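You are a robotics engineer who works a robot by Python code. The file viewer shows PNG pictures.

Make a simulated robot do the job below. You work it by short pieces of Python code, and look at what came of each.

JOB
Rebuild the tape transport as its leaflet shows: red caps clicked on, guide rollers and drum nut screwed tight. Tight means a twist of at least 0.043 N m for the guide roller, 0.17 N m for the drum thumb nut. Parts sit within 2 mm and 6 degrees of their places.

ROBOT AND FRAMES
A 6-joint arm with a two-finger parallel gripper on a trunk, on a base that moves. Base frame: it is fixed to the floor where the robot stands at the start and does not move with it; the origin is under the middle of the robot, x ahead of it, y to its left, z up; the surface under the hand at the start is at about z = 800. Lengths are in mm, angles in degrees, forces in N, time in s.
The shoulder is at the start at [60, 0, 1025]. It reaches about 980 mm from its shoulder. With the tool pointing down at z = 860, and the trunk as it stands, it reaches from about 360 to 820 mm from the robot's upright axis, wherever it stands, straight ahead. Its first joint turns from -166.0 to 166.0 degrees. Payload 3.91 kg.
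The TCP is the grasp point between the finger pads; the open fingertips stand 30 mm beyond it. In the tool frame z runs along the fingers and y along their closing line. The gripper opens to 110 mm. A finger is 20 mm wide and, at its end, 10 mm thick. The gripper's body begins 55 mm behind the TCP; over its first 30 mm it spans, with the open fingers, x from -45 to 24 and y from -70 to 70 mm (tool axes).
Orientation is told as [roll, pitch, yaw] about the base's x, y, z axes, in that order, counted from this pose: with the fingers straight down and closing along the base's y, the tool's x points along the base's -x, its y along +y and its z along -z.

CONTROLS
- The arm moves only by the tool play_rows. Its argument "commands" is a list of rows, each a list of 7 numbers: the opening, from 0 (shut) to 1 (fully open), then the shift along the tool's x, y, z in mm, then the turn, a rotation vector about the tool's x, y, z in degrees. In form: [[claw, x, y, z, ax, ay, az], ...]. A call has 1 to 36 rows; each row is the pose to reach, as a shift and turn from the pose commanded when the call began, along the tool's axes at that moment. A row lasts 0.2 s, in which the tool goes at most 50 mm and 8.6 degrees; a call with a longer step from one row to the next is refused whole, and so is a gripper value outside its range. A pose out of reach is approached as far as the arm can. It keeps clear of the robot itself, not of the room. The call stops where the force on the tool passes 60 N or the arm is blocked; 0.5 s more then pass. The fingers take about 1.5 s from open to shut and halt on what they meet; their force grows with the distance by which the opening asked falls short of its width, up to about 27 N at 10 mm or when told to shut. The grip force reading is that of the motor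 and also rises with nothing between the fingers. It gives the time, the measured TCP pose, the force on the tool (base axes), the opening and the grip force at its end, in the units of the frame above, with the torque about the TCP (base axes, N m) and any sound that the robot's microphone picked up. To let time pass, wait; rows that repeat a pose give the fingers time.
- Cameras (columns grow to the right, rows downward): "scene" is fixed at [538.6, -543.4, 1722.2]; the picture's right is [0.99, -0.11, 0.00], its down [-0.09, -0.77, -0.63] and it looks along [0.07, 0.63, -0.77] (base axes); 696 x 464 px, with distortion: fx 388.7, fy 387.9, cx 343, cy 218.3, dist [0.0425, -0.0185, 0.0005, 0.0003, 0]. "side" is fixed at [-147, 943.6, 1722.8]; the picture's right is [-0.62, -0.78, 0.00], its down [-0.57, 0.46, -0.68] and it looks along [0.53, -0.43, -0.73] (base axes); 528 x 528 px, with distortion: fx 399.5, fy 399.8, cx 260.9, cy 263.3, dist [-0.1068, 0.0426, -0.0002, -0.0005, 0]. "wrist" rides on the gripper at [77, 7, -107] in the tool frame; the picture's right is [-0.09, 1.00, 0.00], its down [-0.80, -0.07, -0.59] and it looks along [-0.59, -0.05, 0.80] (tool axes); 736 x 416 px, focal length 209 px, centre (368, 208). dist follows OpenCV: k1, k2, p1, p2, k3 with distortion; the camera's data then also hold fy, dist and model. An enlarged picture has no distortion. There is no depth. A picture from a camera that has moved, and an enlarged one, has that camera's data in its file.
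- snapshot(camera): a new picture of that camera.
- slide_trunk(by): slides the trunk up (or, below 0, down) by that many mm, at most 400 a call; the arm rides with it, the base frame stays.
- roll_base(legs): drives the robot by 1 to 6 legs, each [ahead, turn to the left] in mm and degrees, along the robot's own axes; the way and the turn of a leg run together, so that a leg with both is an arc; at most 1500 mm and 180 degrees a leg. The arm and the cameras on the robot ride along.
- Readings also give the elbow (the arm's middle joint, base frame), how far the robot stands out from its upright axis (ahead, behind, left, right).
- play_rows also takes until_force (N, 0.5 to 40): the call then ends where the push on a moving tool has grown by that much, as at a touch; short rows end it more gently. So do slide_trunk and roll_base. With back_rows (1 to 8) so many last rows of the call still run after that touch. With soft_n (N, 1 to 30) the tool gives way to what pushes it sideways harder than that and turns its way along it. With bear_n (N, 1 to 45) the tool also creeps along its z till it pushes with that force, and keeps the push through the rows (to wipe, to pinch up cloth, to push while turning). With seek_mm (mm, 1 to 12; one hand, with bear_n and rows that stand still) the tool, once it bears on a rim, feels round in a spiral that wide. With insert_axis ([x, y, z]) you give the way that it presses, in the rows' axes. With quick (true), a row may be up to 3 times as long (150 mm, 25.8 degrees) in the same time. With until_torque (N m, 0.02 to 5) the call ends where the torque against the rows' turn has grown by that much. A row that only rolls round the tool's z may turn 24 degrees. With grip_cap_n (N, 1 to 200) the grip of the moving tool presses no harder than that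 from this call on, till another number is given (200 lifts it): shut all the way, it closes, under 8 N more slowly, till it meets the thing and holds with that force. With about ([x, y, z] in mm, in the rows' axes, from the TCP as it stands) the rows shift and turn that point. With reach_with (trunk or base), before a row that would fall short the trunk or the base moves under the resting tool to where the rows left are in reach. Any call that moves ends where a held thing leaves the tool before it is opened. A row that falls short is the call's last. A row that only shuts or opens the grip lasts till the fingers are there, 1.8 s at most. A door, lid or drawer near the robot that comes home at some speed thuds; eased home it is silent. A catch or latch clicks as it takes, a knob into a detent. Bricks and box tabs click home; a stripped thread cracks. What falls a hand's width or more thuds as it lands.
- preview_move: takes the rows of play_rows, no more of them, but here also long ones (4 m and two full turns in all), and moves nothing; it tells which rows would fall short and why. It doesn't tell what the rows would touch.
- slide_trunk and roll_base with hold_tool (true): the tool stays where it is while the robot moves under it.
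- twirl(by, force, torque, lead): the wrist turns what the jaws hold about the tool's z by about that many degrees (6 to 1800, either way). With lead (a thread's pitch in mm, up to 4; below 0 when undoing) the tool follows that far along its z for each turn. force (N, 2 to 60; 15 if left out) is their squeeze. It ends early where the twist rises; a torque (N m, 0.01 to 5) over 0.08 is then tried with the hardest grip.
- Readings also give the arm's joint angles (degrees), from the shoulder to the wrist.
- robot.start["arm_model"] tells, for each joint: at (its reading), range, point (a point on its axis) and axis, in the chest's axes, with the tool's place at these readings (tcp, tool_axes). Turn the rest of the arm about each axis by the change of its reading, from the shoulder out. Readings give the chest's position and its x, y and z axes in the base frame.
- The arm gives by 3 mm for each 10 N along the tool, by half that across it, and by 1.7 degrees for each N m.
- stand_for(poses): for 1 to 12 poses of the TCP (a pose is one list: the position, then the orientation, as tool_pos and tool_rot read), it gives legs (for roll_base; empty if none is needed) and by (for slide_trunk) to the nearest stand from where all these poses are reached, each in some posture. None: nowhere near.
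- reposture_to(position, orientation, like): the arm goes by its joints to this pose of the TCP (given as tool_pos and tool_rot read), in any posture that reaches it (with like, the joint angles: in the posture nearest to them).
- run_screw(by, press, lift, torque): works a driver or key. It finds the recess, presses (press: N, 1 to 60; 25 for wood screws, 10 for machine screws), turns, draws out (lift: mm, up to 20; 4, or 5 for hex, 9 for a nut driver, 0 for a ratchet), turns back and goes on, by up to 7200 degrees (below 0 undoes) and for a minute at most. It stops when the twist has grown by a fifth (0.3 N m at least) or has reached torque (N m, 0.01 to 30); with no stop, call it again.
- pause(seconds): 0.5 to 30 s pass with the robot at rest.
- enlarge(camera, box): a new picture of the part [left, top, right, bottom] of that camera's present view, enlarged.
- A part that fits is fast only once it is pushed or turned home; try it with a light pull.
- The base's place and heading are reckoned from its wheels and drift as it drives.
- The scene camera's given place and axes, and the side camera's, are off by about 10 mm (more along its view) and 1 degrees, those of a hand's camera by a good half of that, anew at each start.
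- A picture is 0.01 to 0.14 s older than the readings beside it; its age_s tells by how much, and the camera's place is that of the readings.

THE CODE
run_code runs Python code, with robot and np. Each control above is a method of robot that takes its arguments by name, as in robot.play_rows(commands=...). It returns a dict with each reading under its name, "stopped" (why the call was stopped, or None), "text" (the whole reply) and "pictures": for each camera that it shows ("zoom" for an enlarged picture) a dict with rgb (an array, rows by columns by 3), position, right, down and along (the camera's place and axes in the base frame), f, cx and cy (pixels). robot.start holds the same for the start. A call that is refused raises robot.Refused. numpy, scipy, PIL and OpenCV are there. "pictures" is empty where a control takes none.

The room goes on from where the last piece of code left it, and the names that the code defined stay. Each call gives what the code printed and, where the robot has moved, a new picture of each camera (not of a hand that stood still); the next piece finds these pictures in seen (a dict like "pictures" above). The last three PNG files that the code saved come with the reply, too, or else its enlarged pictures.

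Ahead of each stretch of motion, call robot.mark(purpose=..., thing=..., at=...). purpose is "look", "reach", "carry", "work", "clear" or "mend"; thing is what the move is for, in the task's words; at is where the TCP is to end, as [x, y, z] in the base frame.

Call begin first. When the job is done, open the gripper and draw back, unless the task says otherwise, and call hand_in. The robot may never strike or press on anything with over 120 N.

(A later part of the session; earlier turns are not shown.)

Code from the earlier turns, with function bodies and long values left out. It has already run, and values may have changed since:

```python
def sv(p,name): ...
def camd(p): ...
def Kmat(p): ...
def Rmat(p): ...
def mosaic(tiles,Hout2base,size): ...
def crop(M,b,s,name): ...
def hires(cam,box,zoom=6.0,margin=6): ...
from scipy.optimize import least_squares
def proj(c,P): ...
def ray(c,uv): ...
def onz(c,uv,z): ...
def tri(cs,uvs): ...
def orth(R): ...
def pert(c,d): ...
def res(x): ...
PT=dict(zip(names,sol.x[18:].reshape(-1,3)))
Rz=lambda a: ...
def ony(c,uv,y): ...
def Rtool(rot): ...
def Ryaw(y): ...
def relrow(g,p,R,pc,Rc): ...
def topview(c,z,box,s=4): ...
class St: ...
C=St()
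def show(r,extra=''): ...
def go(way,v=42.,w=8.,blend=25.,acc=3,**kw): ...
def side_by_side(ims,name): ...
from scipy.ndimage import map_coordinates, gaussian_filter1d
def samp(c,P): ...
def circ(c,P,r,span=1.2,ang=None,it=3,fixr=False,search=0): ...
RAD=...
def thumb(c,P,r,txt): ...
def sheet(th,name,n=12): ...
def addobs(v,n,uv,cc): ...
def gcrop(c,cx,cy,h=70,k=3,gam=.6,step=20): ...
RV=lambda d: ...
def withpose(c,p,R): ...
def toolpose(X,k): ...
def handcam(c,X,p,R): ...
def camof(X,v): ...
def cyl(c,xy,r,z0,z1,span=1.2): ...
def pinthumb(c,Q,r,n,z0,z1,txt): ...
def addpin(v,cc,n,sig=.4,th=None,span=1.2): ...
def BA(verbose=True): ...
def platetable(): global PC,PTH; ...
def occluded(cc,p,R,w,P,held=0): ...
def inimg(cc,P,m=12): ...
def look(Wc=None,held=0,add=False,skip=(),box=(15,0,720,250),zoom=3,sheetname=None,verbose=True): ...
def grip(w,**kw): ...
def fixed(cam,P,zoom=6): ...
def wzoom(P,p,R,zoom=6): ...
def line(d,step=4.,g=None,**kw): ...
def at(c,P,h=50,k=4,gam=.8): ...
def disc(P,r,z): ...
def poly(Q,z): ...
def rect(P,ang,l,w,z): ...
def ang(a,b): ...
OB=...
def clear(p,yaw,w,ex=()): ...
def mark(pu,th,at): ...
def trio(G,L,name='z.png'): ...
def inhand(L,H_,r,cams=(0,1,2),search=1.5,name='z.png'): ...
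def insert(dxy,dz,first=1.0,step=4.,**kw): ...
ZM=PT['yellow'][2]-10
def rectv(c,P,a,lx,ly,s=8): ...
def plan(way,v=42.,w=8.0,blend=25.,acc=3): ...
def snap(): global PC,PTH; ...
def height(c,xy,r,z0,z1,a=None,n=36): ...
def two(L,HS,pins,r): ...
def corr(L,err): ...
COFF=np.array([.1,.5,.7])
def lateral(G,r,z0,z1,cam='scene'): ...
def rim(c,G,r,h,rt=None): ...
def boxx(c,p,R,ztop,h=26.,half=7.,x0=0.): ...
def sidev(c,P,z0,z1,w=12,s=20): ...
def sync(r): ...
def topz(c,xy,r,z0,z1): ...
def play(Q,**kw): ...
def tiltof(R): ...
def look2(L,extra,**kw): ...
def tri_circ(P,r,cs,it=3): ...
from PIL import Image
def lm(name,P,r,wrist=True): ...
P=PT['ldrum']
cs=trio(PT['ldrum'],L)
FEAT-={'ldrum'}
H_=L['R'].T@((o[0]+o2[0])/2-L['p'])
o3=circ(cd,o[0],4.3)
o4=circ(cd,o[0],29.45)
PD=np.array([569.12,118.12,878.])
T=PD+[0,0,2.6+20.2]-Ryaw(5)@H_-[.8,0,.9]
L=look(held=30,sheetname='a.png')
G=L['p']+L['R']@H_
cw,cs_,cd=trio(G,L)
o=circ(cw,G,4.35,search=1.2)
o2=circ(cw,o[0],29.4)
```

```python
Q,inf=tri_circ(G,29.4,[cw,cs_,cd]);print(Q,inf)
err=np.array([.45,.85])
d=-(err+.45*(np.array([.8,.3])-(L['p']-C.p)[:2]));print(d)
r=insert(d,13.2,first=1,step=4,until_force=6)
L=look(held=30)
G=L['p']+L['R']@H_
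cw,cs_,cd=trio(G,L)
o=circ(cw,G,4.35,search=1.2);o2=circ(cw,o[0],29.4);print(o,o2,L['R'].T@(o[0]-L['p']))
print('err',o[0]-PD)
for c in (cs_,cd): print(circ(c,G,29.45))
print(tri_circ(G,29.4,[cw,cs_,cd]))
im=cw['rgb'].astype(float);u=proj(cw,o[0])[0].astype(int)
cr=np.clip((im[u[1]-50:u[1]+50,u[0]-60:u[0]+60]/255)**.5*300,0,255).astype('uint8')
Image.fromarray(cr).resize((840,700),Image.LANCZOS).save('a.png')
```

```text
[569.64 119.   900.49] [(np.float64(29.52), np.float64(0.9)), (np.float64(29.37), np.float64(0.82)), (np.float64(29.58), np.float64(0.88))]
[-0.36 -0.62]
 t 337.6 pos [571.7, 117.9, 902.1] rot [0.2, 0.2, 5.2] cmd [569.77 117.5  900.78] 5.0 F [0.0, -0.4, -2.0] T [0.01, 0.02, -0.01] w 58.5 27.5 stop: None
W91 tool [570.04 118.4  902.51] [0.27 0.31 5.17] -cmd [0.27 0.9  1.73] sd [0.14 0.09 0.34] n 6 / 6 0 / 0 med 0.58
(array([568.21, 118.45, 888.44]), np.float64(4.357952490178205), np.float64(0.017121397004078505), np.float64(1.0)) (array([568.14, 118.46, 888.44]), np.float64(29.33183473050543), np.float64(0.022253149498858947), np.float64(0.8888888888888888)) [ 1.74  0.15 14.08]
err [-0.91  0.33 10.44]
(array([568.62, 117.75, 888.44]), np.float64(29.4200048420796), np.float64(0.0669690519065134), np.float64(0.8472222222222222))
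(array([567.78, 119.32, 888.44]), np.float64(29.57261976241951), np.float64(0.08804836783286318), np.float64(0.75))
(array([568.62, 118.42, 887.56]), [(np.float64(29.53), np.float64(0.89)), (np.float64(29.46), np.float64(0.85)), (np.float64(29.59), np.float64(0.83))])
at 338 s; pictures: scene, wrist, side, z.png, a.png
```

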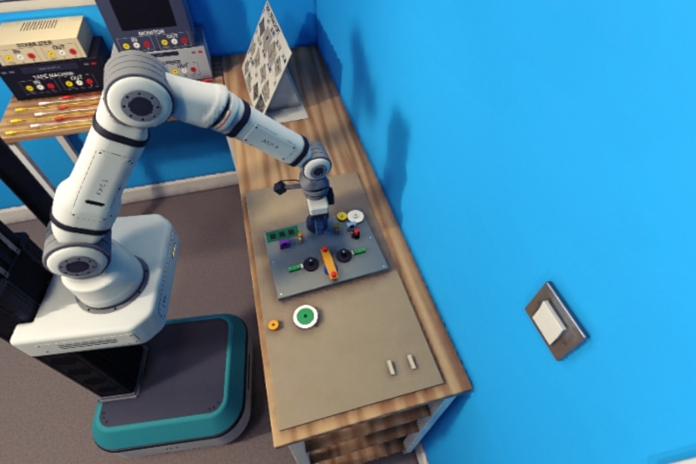

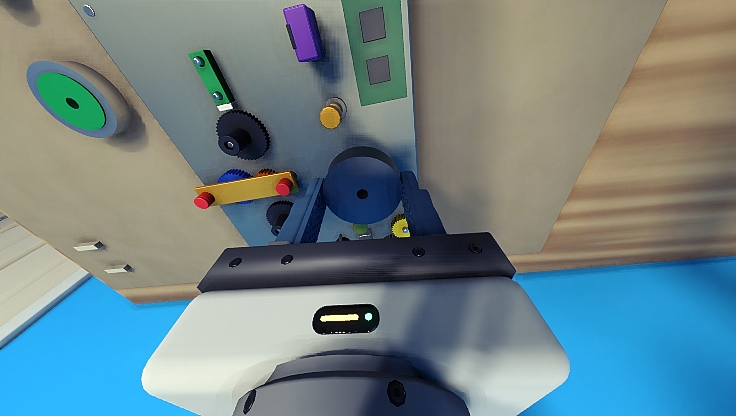

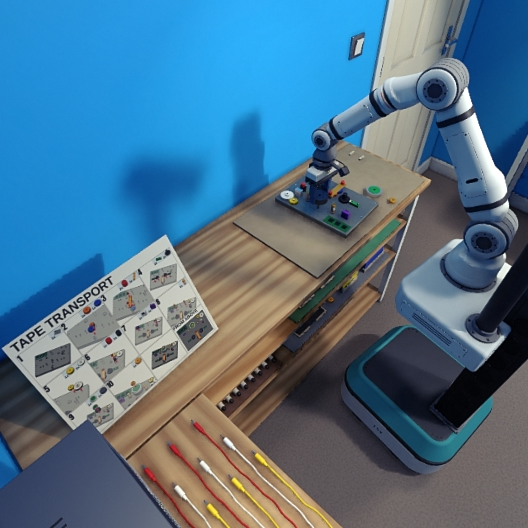

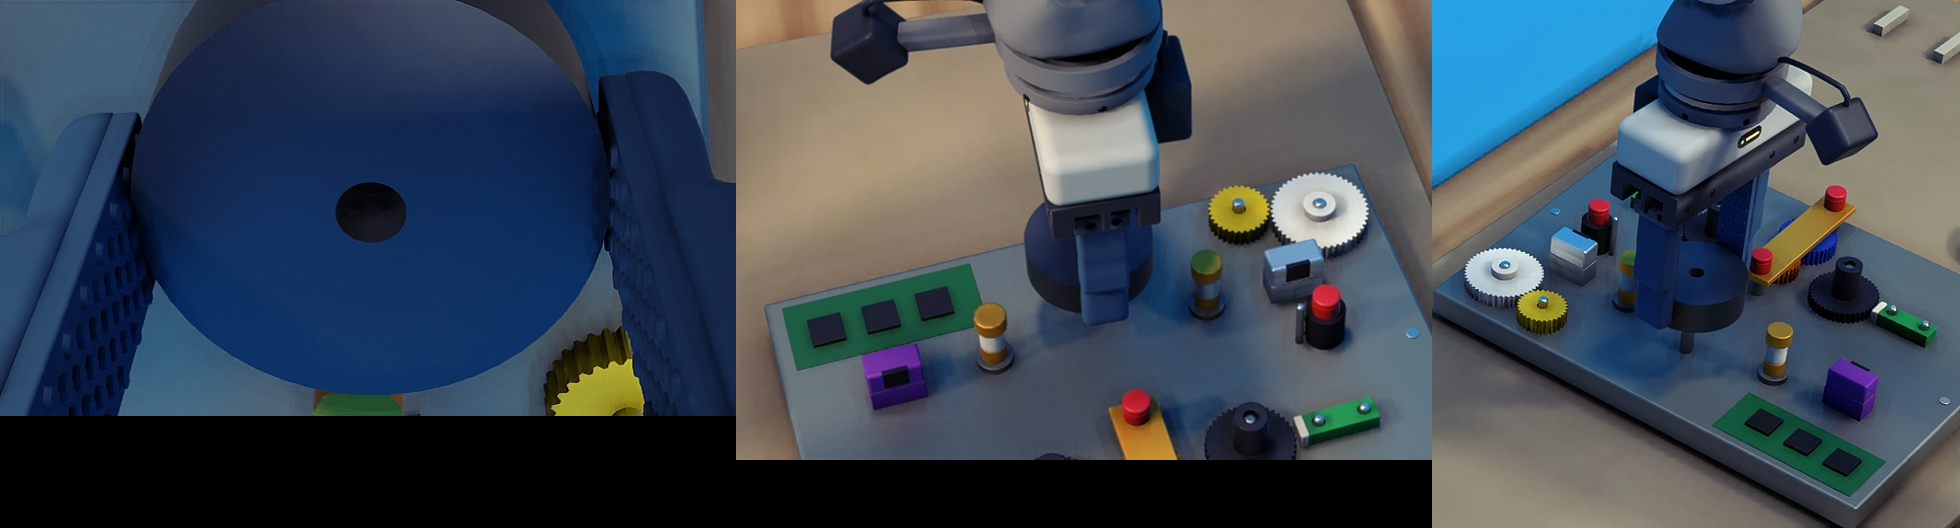

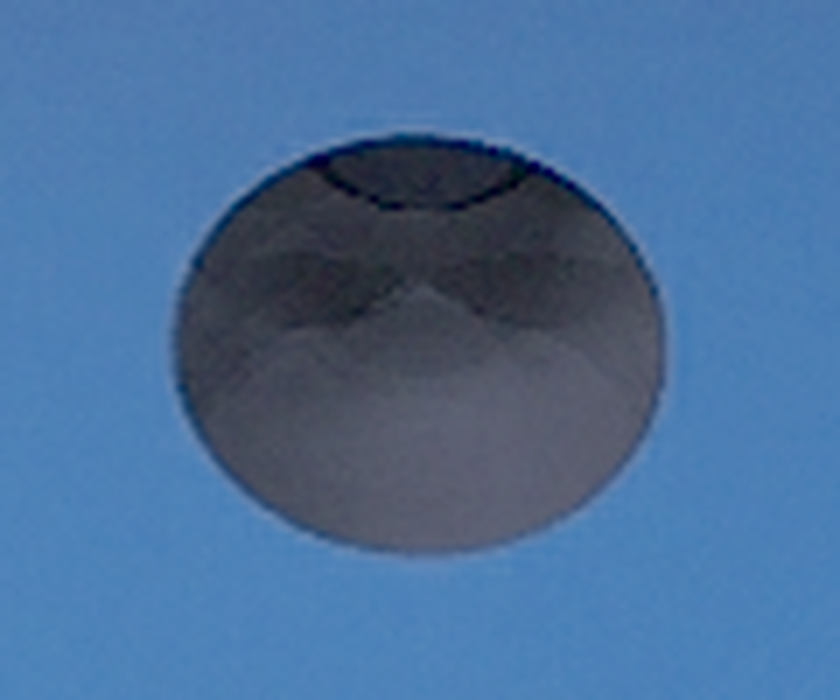

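```python
def px(a,b): return np.array([u[0]-60+(a+.5)/7-.5,u[1]-50+(b+.5)/7-.5])
pts=[px(322,165),px(345,190),px(385,205),px(425,209),px(470,205),px(505,192),px(530,170)]
for zt in (878.4,878.9,879.4):
    W=np.array([onz(cw,p_,zt) for p_ in pts]).reshape(-1,3)
    s=least_squares(lambda x:np.hypot(W[:,0]-x[0],W[:,1]-x[1])-x[2],[569,118,2.1])
    s2=least_squares(lambda x:np.hypot(W[:,0]-x[0],W[:,1]-x[1])-2.1,[569,118])
    print(zt,s.x,s2.x,'drum-stud',o[0][:2]-s.x[:2],o[0][:2]-s2.x)
```

```text
878.4 [568.79 118.31   2.53] [569.3 118.3] drum-stud [-0.58  0.14] [-1.09  0.15]
878.9 [568.5  118.32   2.52] [569.   118.31] drum-stud [-0.29  0.13] [-0.79  0.14]
879.4 [568.2  118.33   2.51] [568.7  118.32] drum-stud [0.   0.12] [-0.49  0.13]
at 338 s; pictures: none, as the robot has not moved
```

```python
z0=C.p[2]
r=insert([.55,-.2],38.2,first=.5,step=4,until_force=8)
L=look(held=30)
G=L['p']+L['R']@H_
cw,cs_,cd=trio(G,L)
o=circ(cw,G,4.35,search=1.2);o2=circ(cw,o[0],29.4);print(o,o2,L['R'].T@(o[0]-L['p']))
print('err',o[0]-PD)
print(tri_circ(G,29.4,[cw,cs_,cd]))
```

```text
t 340.1 pos [570.2, 118.7, 865.1] rot [0.2, 0.2, 5.2] cmd [570.32 117.3  862.58] 5.0 F [-0.2, -0.3, 3.1] T [0.05, 0.05, 0.01] w 58.5 27.2 stop: None
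W92 tool [570.74 118.03 864.82] [0.16 0.22 5.09] -cmd [0.41 0.73 2.24] sd [0.13 0.12 0.33] n 4 / 4 0 / 0 med 0.28
(array([568.9 , 118.06, 850.75]), np.float64(4.35460886999119), np.float64(0.022216768380410257), np.float64(0.9166666666666666)) (array([568.9 , 118.05, 850.75]), np.float64(29.370177133035575), np.float64(0.029829492440021487), np.float64(0.8472222222222222)) [ 1.77  0.16 14.08]
err [ -0.22  -0.06 -27.25]
(array([569.08, 118.11, 850.32]), [(np.float64(29.46), np.float64(0.88)), (np.float64(29.53), np.float64(0.94)), (np.float64(29.44), np.float64(0.93))])
at 340 s; pictures: scene, wrist, side, z.png
```

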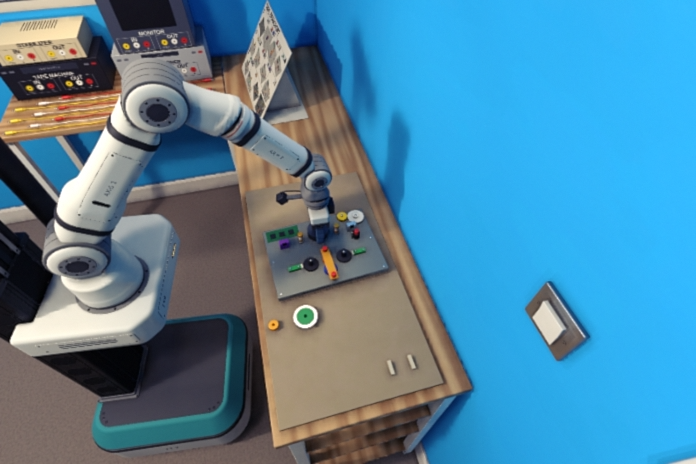

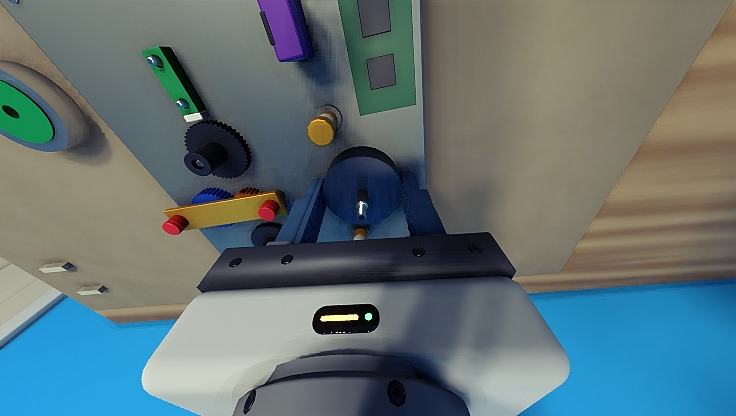

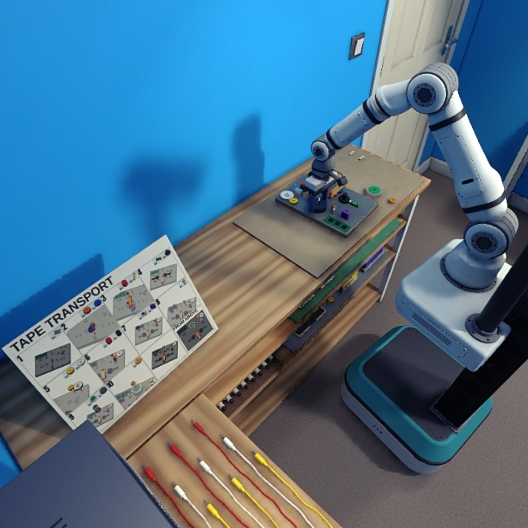

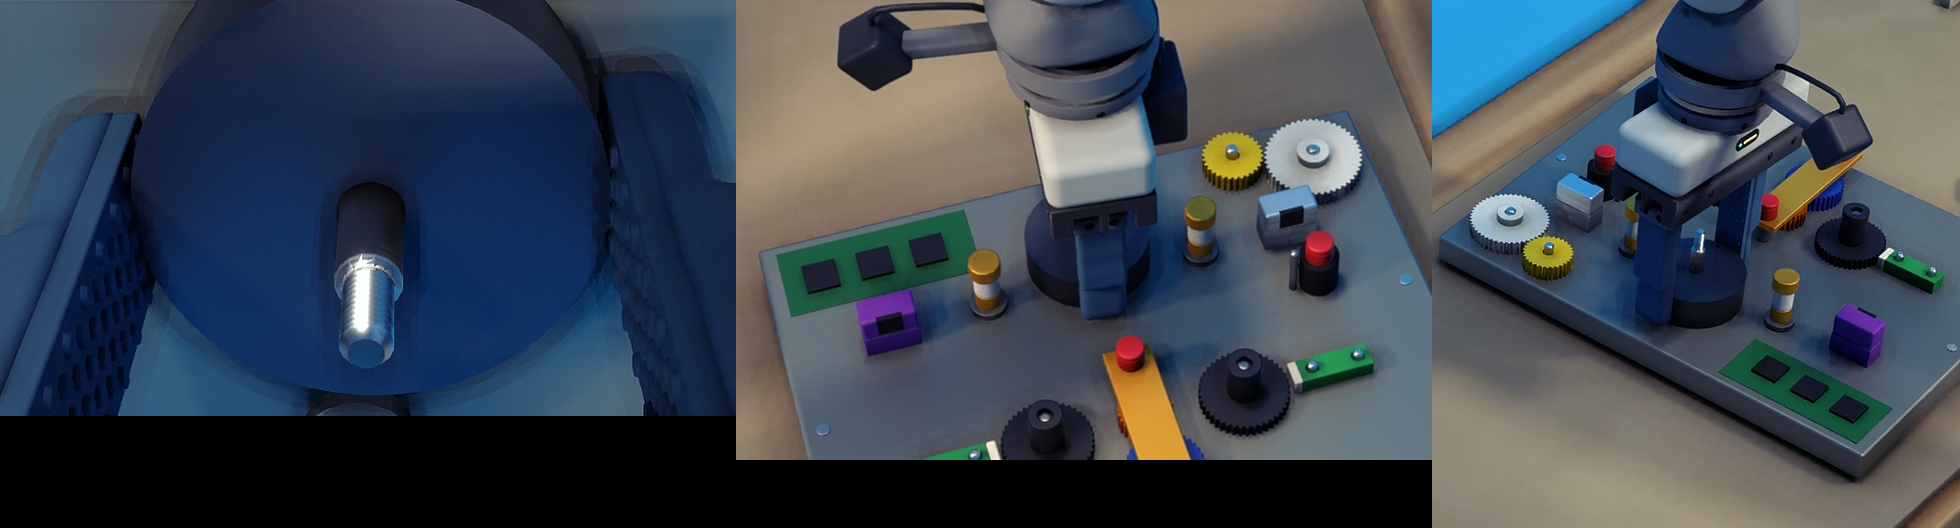

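```python
mark('clear','lower drum',[C.p[0],C.p[1],922])
r=grip(72)
OB['ldrum']=disc(PD,29.5,850.5)
P=PT['udrum'];T=np.array([P[0],P[1],ZM+32.8])-[.9,0,.9]
print(clear(T,5,72,ex=('udrum',)))
mark('reach','upper drum',T)
r=go([(C.p[0],C.p[1],924,5,72),(T[0],T[1],918,5,72),(T[0],T[1],T[2],5,72)],blend=22)
L=look(sheetname='a.png')
cs=trio(PT['udrum'],L)
for c in cs:
    o=circ(c,PT['udrum'],4.3,search=1.2);o2=circ(c,PT['udrum'],22,search=1.2);print(o,o2,L['R'].T@(o[0]-L['p']))
```

```text
t 341.3 pos [570.5, 118.7, 865.0] rot [0.2, 0.2, 5.2] cmd [570.32 117.3  862.58] 5.0 F [0.0, 0.6, 1.0] T [-0.03, 0.04, 0.01] w 72.3 0.1 stop: None
   > mean force: [0.25, -0.31, -0.23]
[(10.9, 'plate'), (62.4, 'nut'), (69.1, 'rLd')]
 t 344.6 pos [519.7, -127.5, 841.0] rot [0.1, 0.2, 5.2] cmd [ 517.9  -127.53  840.32] 5.0 F [0.8, 0.2, 0.3] T [0.01, -0.03, -0.02] w 72.3 0.0 stop: None
W93 tool [ 519.16 -127.41  841.61] [0.13 0.16 5.21] -cmd [1.27 0.12 1.29] sd [0.12 0.08 0.19] n 4 / 4 0 / 0 med 0.1
(array([ 518.76, -127.51,  825.1 ]), np.float64(4.378137688262105), np.float64(0.018300100251947088), np.float64(0.9027777777777778)) (array([ 518.47, -127.49,  825.1 ]), np.float64(22.17514685915259), np.float64(0.06878163592447002), np.float64(0.9305555555555556)) [ 0.36 -0.1  16.51]
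(array([ 517.95, -126.92,  825.1 ]), np.float64(3.826915011493455), np.float64(0.23967599705072862), np.float64(0.4583333333333333)) (array([ 520.55, -127.8 ,  825.1 ]), np.float64(22.295181414736774), np.float64(0.12497252314046017), np.float64(0.5833333333333334)) [ 1.12  0.56 16.51]
(array([ 519.17, -127.6 ,  825.1 ]), np.float64(4.1832352474170555), np.float64(0.06069370296367527), np.float64(0.8333333333333334)) (array([ 518.91, -127.63,  825.1 ]), np.float64(21.93521475314413), np.float64(0.10766291952964846), np.float64(0.6944444444444444)) [-0.04 -0.22 16.51]
at 345 s; pictures: scene, wrist, side, a.png, z.png
```

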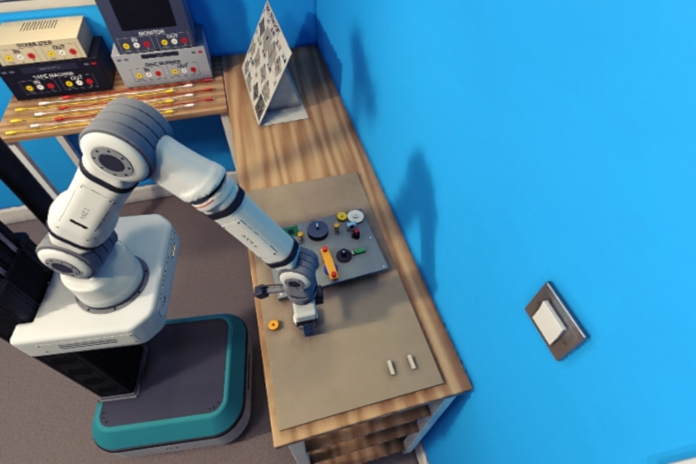

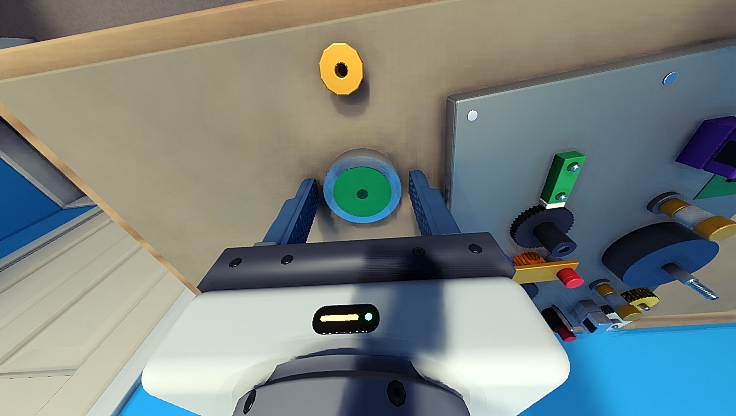

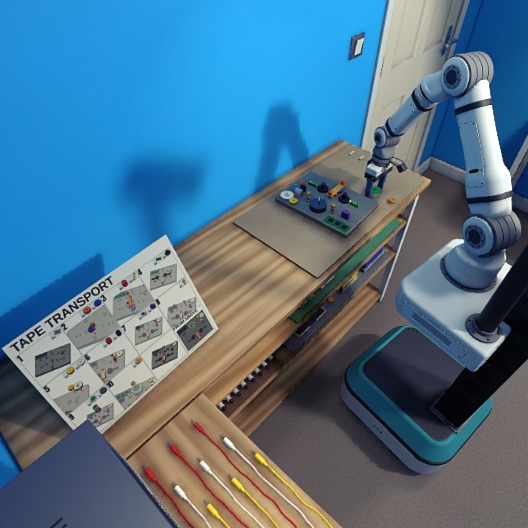

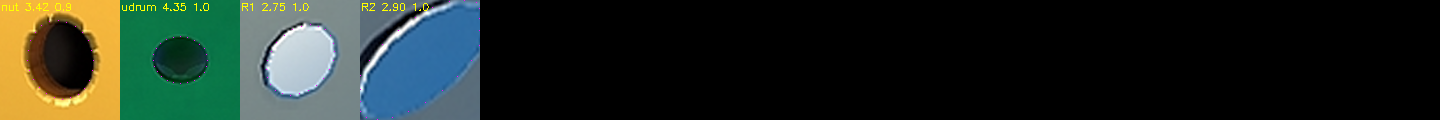

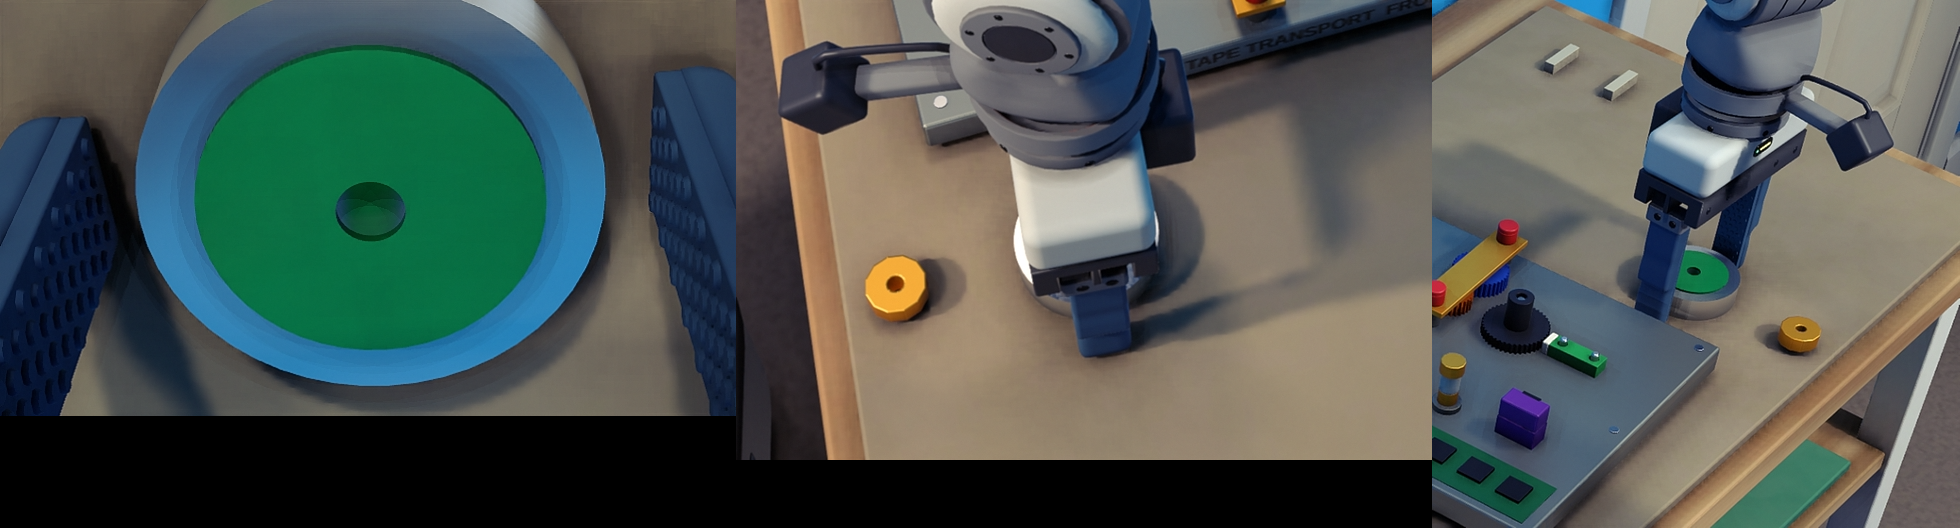

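```python
# nut pictures while they are free
nutviews=[wzoom(PT['nut'],L['p'],L['R']),fixed('scene',PT['nut']),fixed('side',PT['nut'])]
FEAT-={'udrum'};OB.pop('udrum',None)
r=grip(48)
L=look(held=30)
G=PT['udrum'].copy()
cw=wzoom(G,L['p'],L['R'])
o=circ(cw,G,4.35,search=1.2);print(o)
H_=L['R'].T@(o[0]-L['p']);print('H',H_)
assert 56<r['gripper_width']<61 and r['gripper_force']>15
T=PD+[0,0,2.6+16.6]-Ryaw(5)@H_-[.9,.7,.9]
print(T)
mark('carry','upper drum',[T[0],T[1],882])
r=go([(C.p[0],C.p[1],928,5,C.g),(T[0],T[1],928,5,C.g),(*T,5,C.g)],blend=22)
L=look(held=30,sheetname='a.png')
G=L['p']+L['R']@H_
cw,cs_,cd=trio(G,L)
o=circ(cw,G,4.35,search=1.2);print(o,L['R'].T@(o[0]-L['p']))
print('err',o[0]-PD)
print(tri_circ(G-[0,0,1],29.45,[cw,cs_,cd]))
```

```text
t 345.4 pos [519.9, -127.5, 840.7] rot [0.1, 0.2, 5.2] cmd [ 517.9  -127.53  840.32] 5.0 F [-0.2, -0.8, -0.3] T [0.01, -0.01, -0.02] w 58.1 25.4 stop: None
   > mean force: [-0.31, 0.13, 0.04]
W94 tool [ 519.28 -127.42  840.74] [0.16 0.18 5.2 ] -cmd [1.38 0.1  0.42] sd [0.14 0.18 0.35] n 3 / 3 0 / 0 med 0.11
(array([ 518.62, -127.35,  825.1 ]), np.float64(4.37725335234675), np.float64(0.020003986824435306), np.float64(0.8611111111111112))
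H [ 0.6   0.09 15.64]
[568.82 117.38 911.94]
 t 348.6 pos [569.1, 117.7, 914.5] rot [0.1, 0.1, 5.2] cmd [568.82 117.38 911.94] 5.0 F [0.0, 0.6, -1.4] T [0.01, -0.03, 0.02] w 58.1 25.3 stop: None
W95 tool [569.09 117.5  913.51] [0.11 0.26 5.02] -cmd [0.26 0.12 1.57] sd [0.14 0.1  0.36] n 5 / 5 0 / 0 med 0.36
(array([567.98, 117.62, 897.87]), np.float64(4.05748773108617), np.float64(0.06719600277248022), np.float64(0.8055555555555556)) [ 1.03  0.18 15.64]
err [-1.14 -0.5  19.87]
(array([568.31, 117.62, 896.48]), [(np.float64(29.47), np.float64(0.9)), (np.float64(29.54), np.float64(0.83)), (np.float64(29.76), np.float64(0.75))])
at 349 s; pictures: scene, wrist, side, a.png, z.png
```

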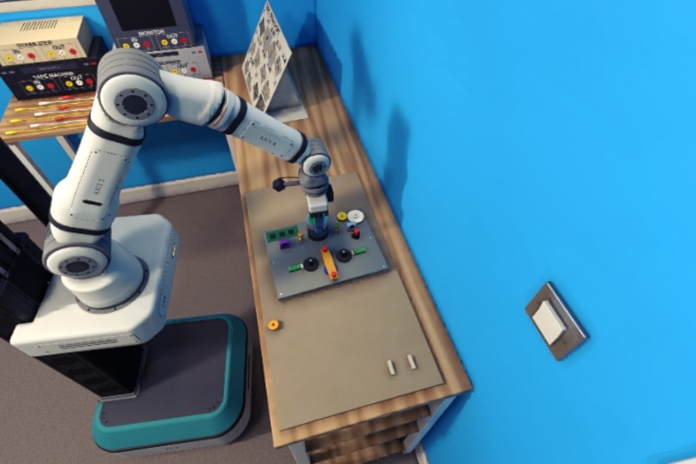

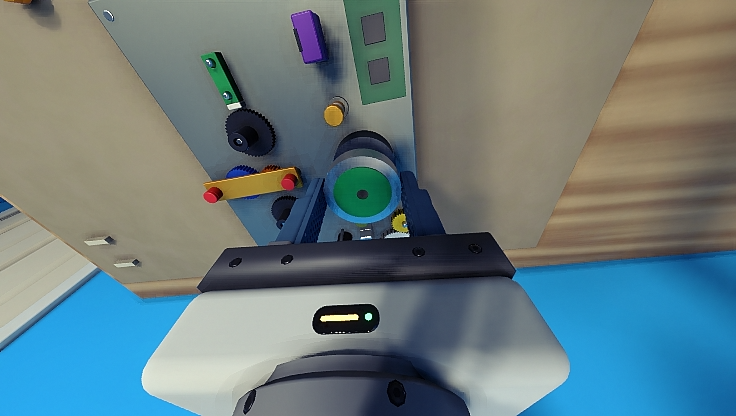

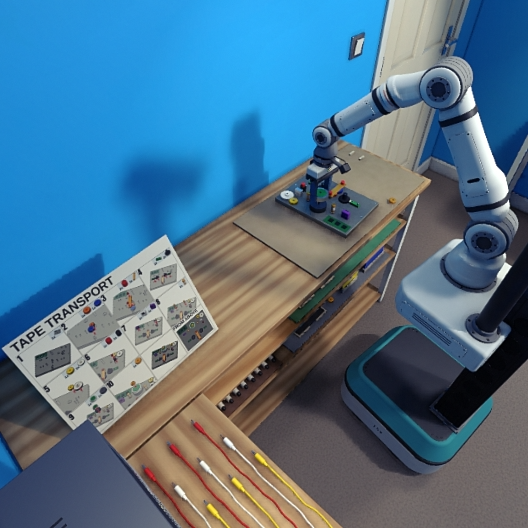

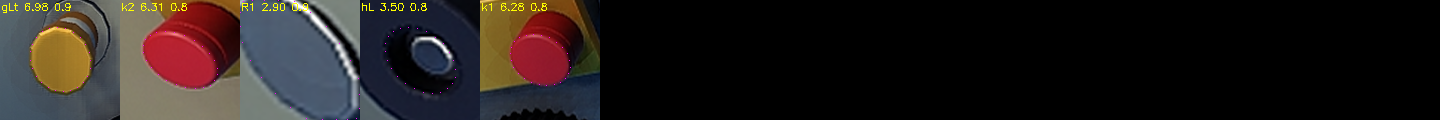

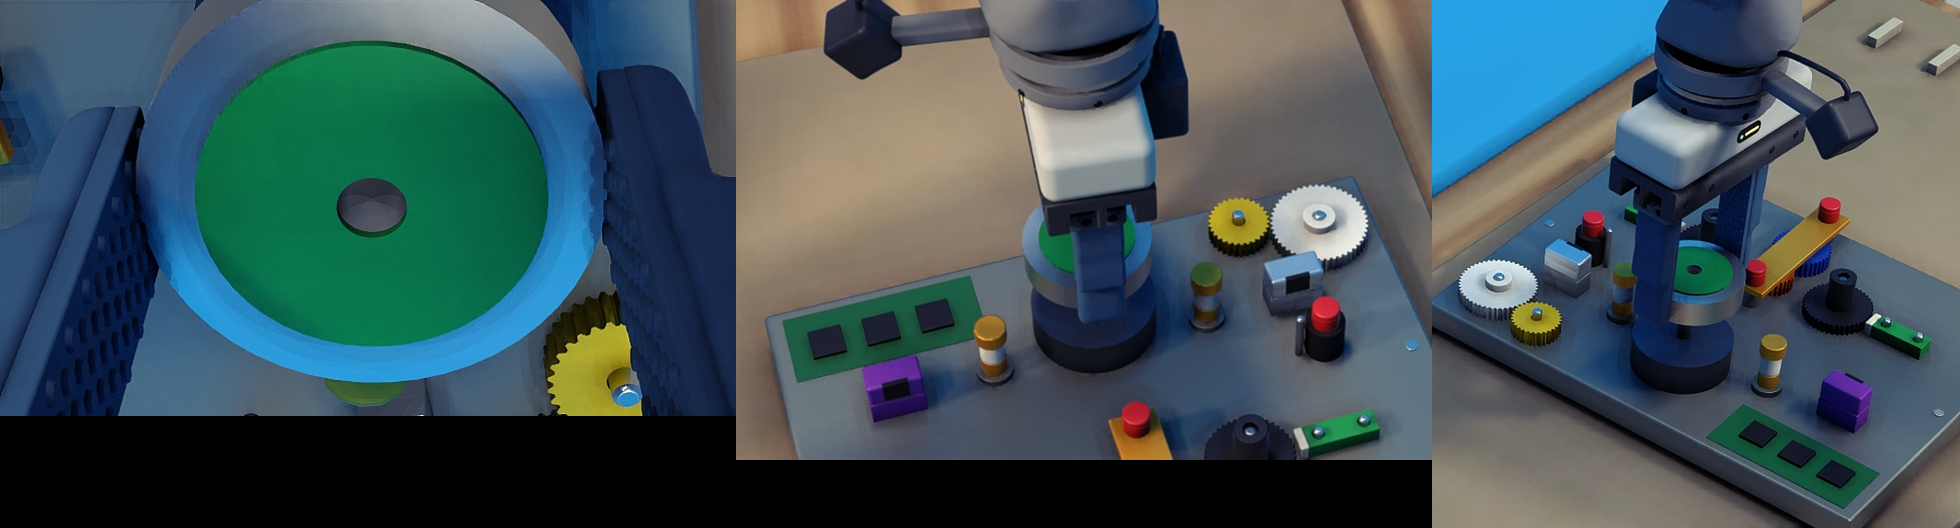

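```python
r=insert([.9,.35],13.6,first=1,step=4,until_force=6)
L=look(held=30)
G=L['p']+L['R']@H_
cw,cs_,cd=trio(G,L)
o=circ(cw,G-[0,0,1],29.45,search=1.2);print(o,L['R'].T@(o[0]-L['p']))
print('err',G-PD)
Q,inf=tri_circ(G-[0,0,1],29.45,[cw,cs_,cd]);print(Q,inf,Q-PD)
im=cw['rgb'].astype(float);u=proj(cw,G)[0].astype(int)
cr=np.clip((im[u[1]-50:u[1]+50,u[0]-60:u[0]+60]/255)**.6*280,0,255).astype('uint8')
Image.fromarray(cr).resize((840,700),Image.LANCZOS).save('a.png')
```

```text
t 350.0 pos [569.7, 117.0, 900.1] rot [0.1, 0.1, 5.2] cmd [569.72 117.73 898.34] 5.0 F [0.0, 0.1, -1.2] T [0.0, 0.0, 0.0] w 58.1 25.8 stop: None
W96 tool [570.18 117.74 899.84] [0.05 0.22 5.03] -cmd [0.46 0.   1.5 ] sd [0.13 0.09 0.34] n 5 / 5 0 / 0 med 0.22
(array([569.28, 117.78, 883.2 ]), np.float64(29.396610618085425), np.float64(0.021846773360268898), np.float64(0.9027777777777778)) [ 0.83  0.11 16.64]
err [ 0.4  -0.34  6.2 ]
[569.46 117.81 882.99] [(np.float64(29.45), np.float64(0.9)), (np.float64(29.56), np.float64(0.88)), (np.float64(29.66), np.float64(0.81))] [ 0.34 -0.31  4.99]
at 350 s; pictures: scene, wrist, side, z.png, a.png
```

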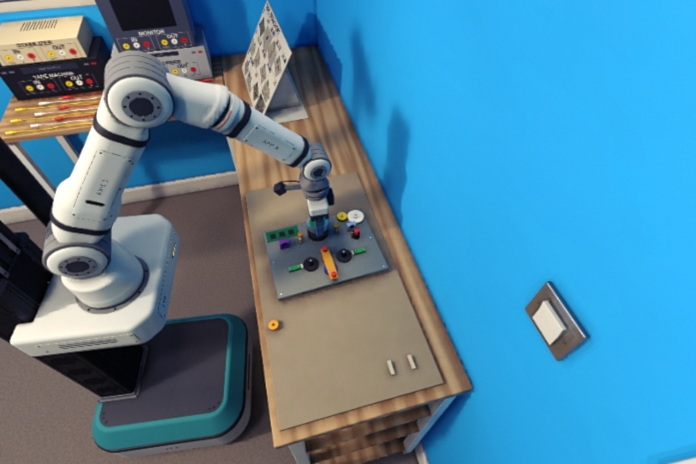

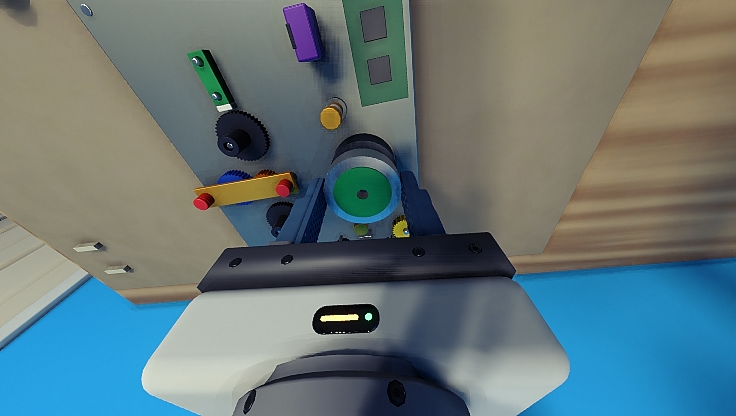

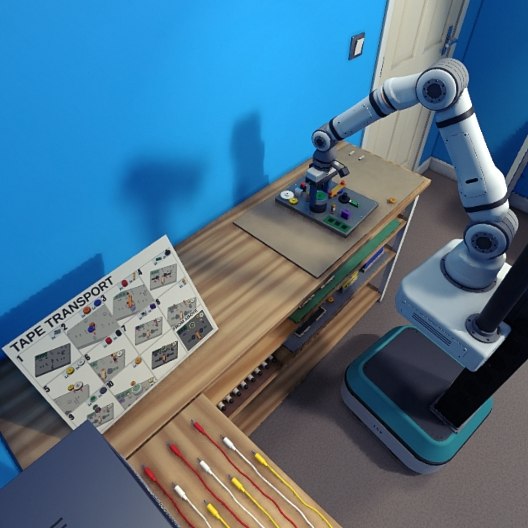

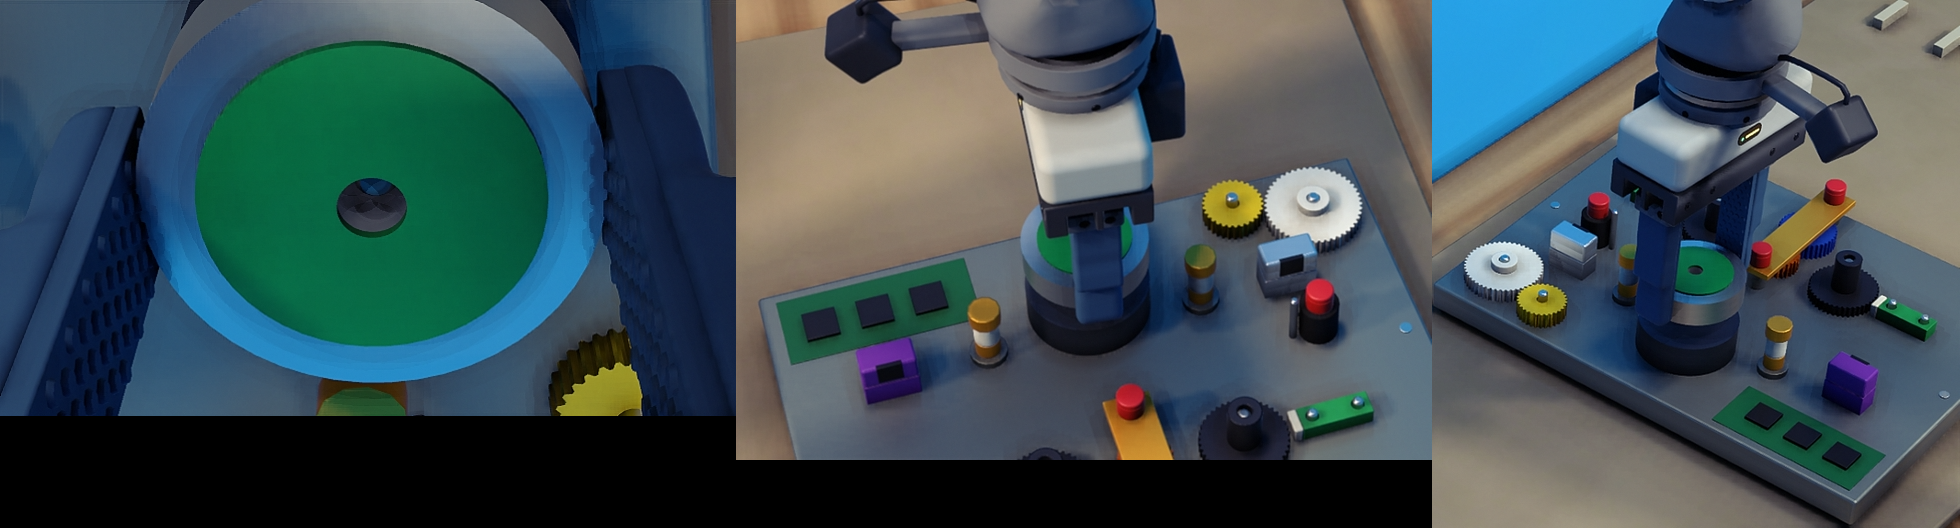

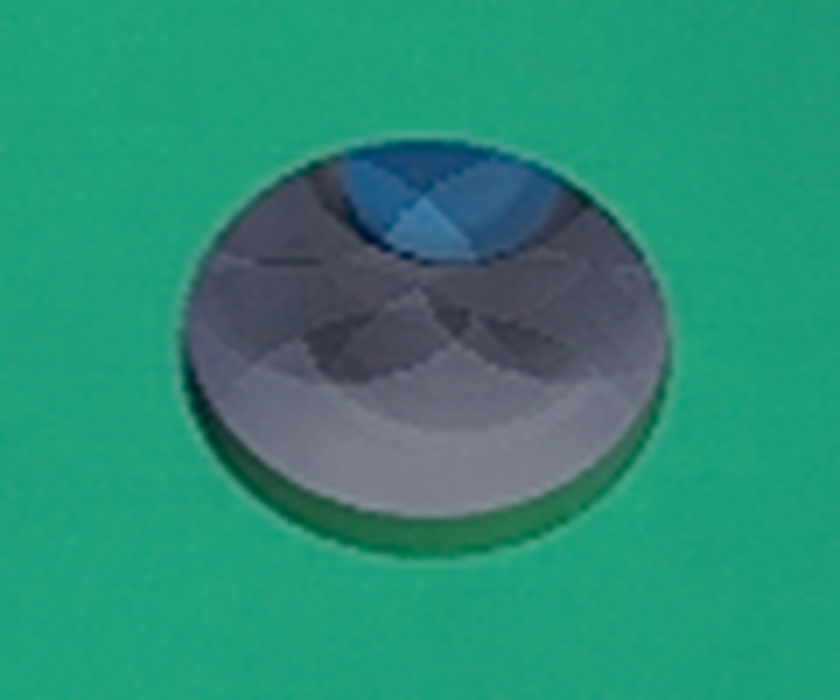

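```python
r=insert([-.3,.36],18.0,first=.5,step=3.5,until_force=8)
L=look(held=30)
G=L['p']+L['R']@H_
cw,cs_,cd=trio(G,L)
Q,inf=tri_circ(G-[0,0,1],29.45,[cw,cs_,cd]);print(Q,inf,Q-PD)
```

```text
t 351.5 pos [570.4, 118.0, 882.6] rot [0.1, 0.1, 5.2] cmd [569.42 118.09 880.34] 5.0 F [0.0, -0.7, 1.9] T [0.02, 0.08, 0.01] w 58.1 25.6 stop: None
W97 tool [569.96 118.43 882.52] [0.11 0.09 5.06] -cmd [0.54 0.34 2.18] sd [0.18 0.17 0.39] n 4 / 4 0 / 0 med 0.26
[569.28 118.65 865.76] [(np.float64(29.44), np.float64(0.89)), (np.float64(29.57), np.float64(0.89)), (np.float64(29.65), np.float64(0.83))] [  0.16   0.53 -12.24]
at 352 s; pictures: scene, wrist, side, z.png
```

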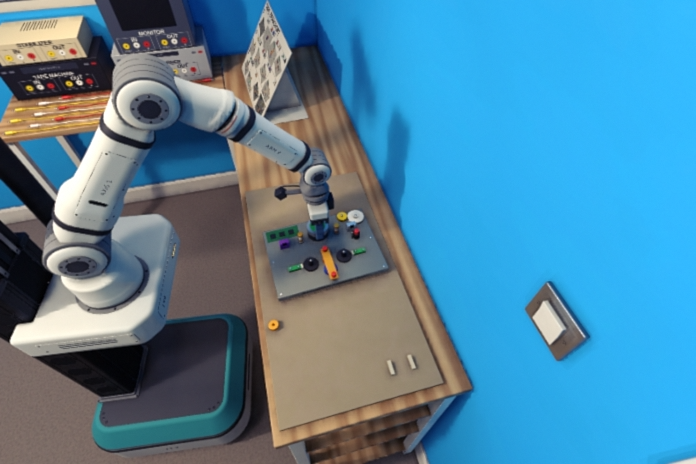

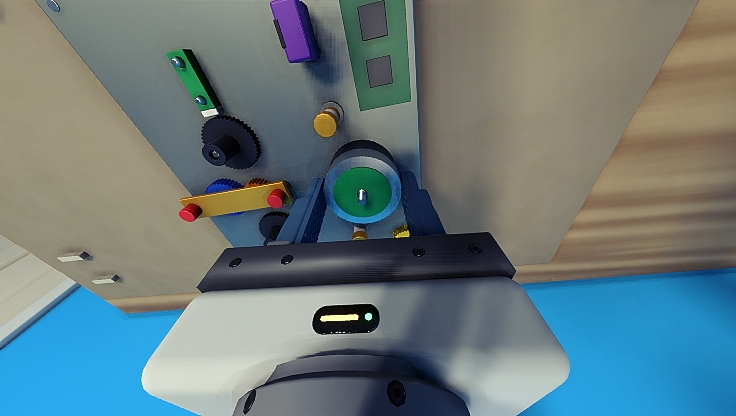

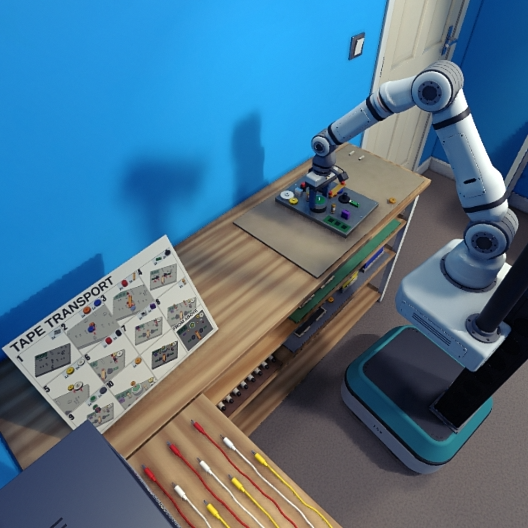

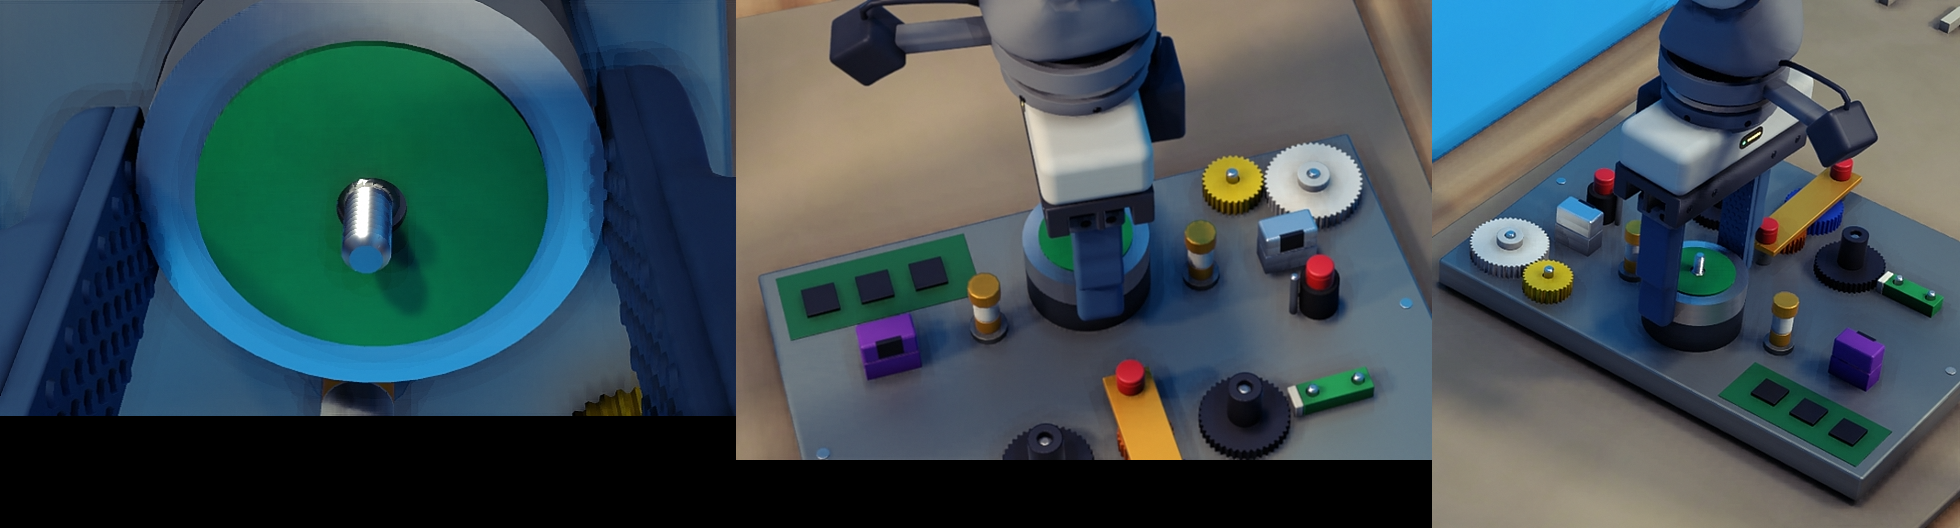

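```python
ims=[]
for c in nutviews:
    u=proj(c,PT['nut']-[0,0,4])[0].astype(int);s=int(c['f']/np.linalg.norm(PT['nut']-c['position'])*20)
    h,w=c['rgb'].shape[:2]
    ims.append(np.array(Image.fromarray(c['rgb']).crop((u[0]-s,u[1]-s,u[0]+s,u[1]+s)).resize((560,560),Image.LANCZOS)))
side_by_side(ims,'a.png')
for rr in (3.5,12):
    print(rr,tri_circ(PT['nut'],rr,nutviews))
# outline of top in wrist view
c=nutviews[0];P=PT['nut'];a=np.radians(np.arange(0,360,2.));rr=np.arange(10,14,.03)
I=samp(c,P+np.c_[np.cos(a),np.sin(a),0*a][:,None,:]*rr[None,:,None])
g=np.linalg.norm(gaussian_filter1d(np.sqrt(I+8),4,axis=1,order=1,mode='nearest'),axis=2)
e=rr[g.argmax(1)];print(e.round(2))
```

```text
3.5 (array([ 440.82, -138.76,  821.37]), [(np.float64(3.51), np.float64(0.99)), (np.float64(3.44), np.float64(0.94)), (np.float64(3.0), np.float64(0.68))])
12 (array([ 440.77, -138.66,  821.18]), [(np.float64(11.88), np.float64(0.71)), (np.float64(11.96), np.float64(0.86)), (np.float64(12.39), np.float64(0.64))])
[11.53 11.53 11.53 11.56 11.62 11.68 11.77 11.86 12.31 11.89 11.83 11.74 11.71 11.65 11.62 11.62 11.62 11.65 11.68 11.71 11.77 11.86 11.95 12.55 12.52 12.4
 12.34 12.28 12.25 12.22 12.19 12.22 12.25 12.28 12.31 12.37 12.46 12.55 12.64 12.64 12.55 12.49 12.43 12.4  12.37 12.34 12.34 11.74 11.74 11.8  11.86 11.92
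 12.01 12.04 11.95 11.86 11.8  11.74 11.71 11.68 11.68 11.68 11.71 11.74 11.77 11.83 11.92 12.01 12.43 12.31 12.22 12.19 12.1  12.07 12.07 12.01 12.04 12.04
 12.07 12.16 12.19 12.28 12.37 12.37 12.28 12.19 12.1  12.04 12.01 11.98 11.98 11.98 11.98 12.01 12.07 12.13 12.22 12.31 12.34 12.22 12.13 12.07 12.01 11.98
 11.95 11.95 11.95 11.98 12.01 12.04 12.1  12.19 12.28 11.95 11.86 12.13 12.07 12.01 11.62 11.95 11.92 11.95 11.95 11.98 12.04 12.1  12.19 12.28 12.07 11.74
 11.65 12.13 11.53 11.5  11.47 11.47 11.47 11.5  11.53 11.56 11.65 11.68 11.8  12.13 11.71 11.62 11.56 11.5  11.47 11.44 12.04 11.44 11.44 11.47 12.13 12.22
 12.28 12.37 12.49 12.4  11.65 11.59 11.53 11.5  11.47 11.47 11.47 11.47 11.53 11.56 11.62 11.68 11.77 12.52 11.8  11.71 11.65 11.59 11.56 11.53]
at 352 s; pictures: a.png
```

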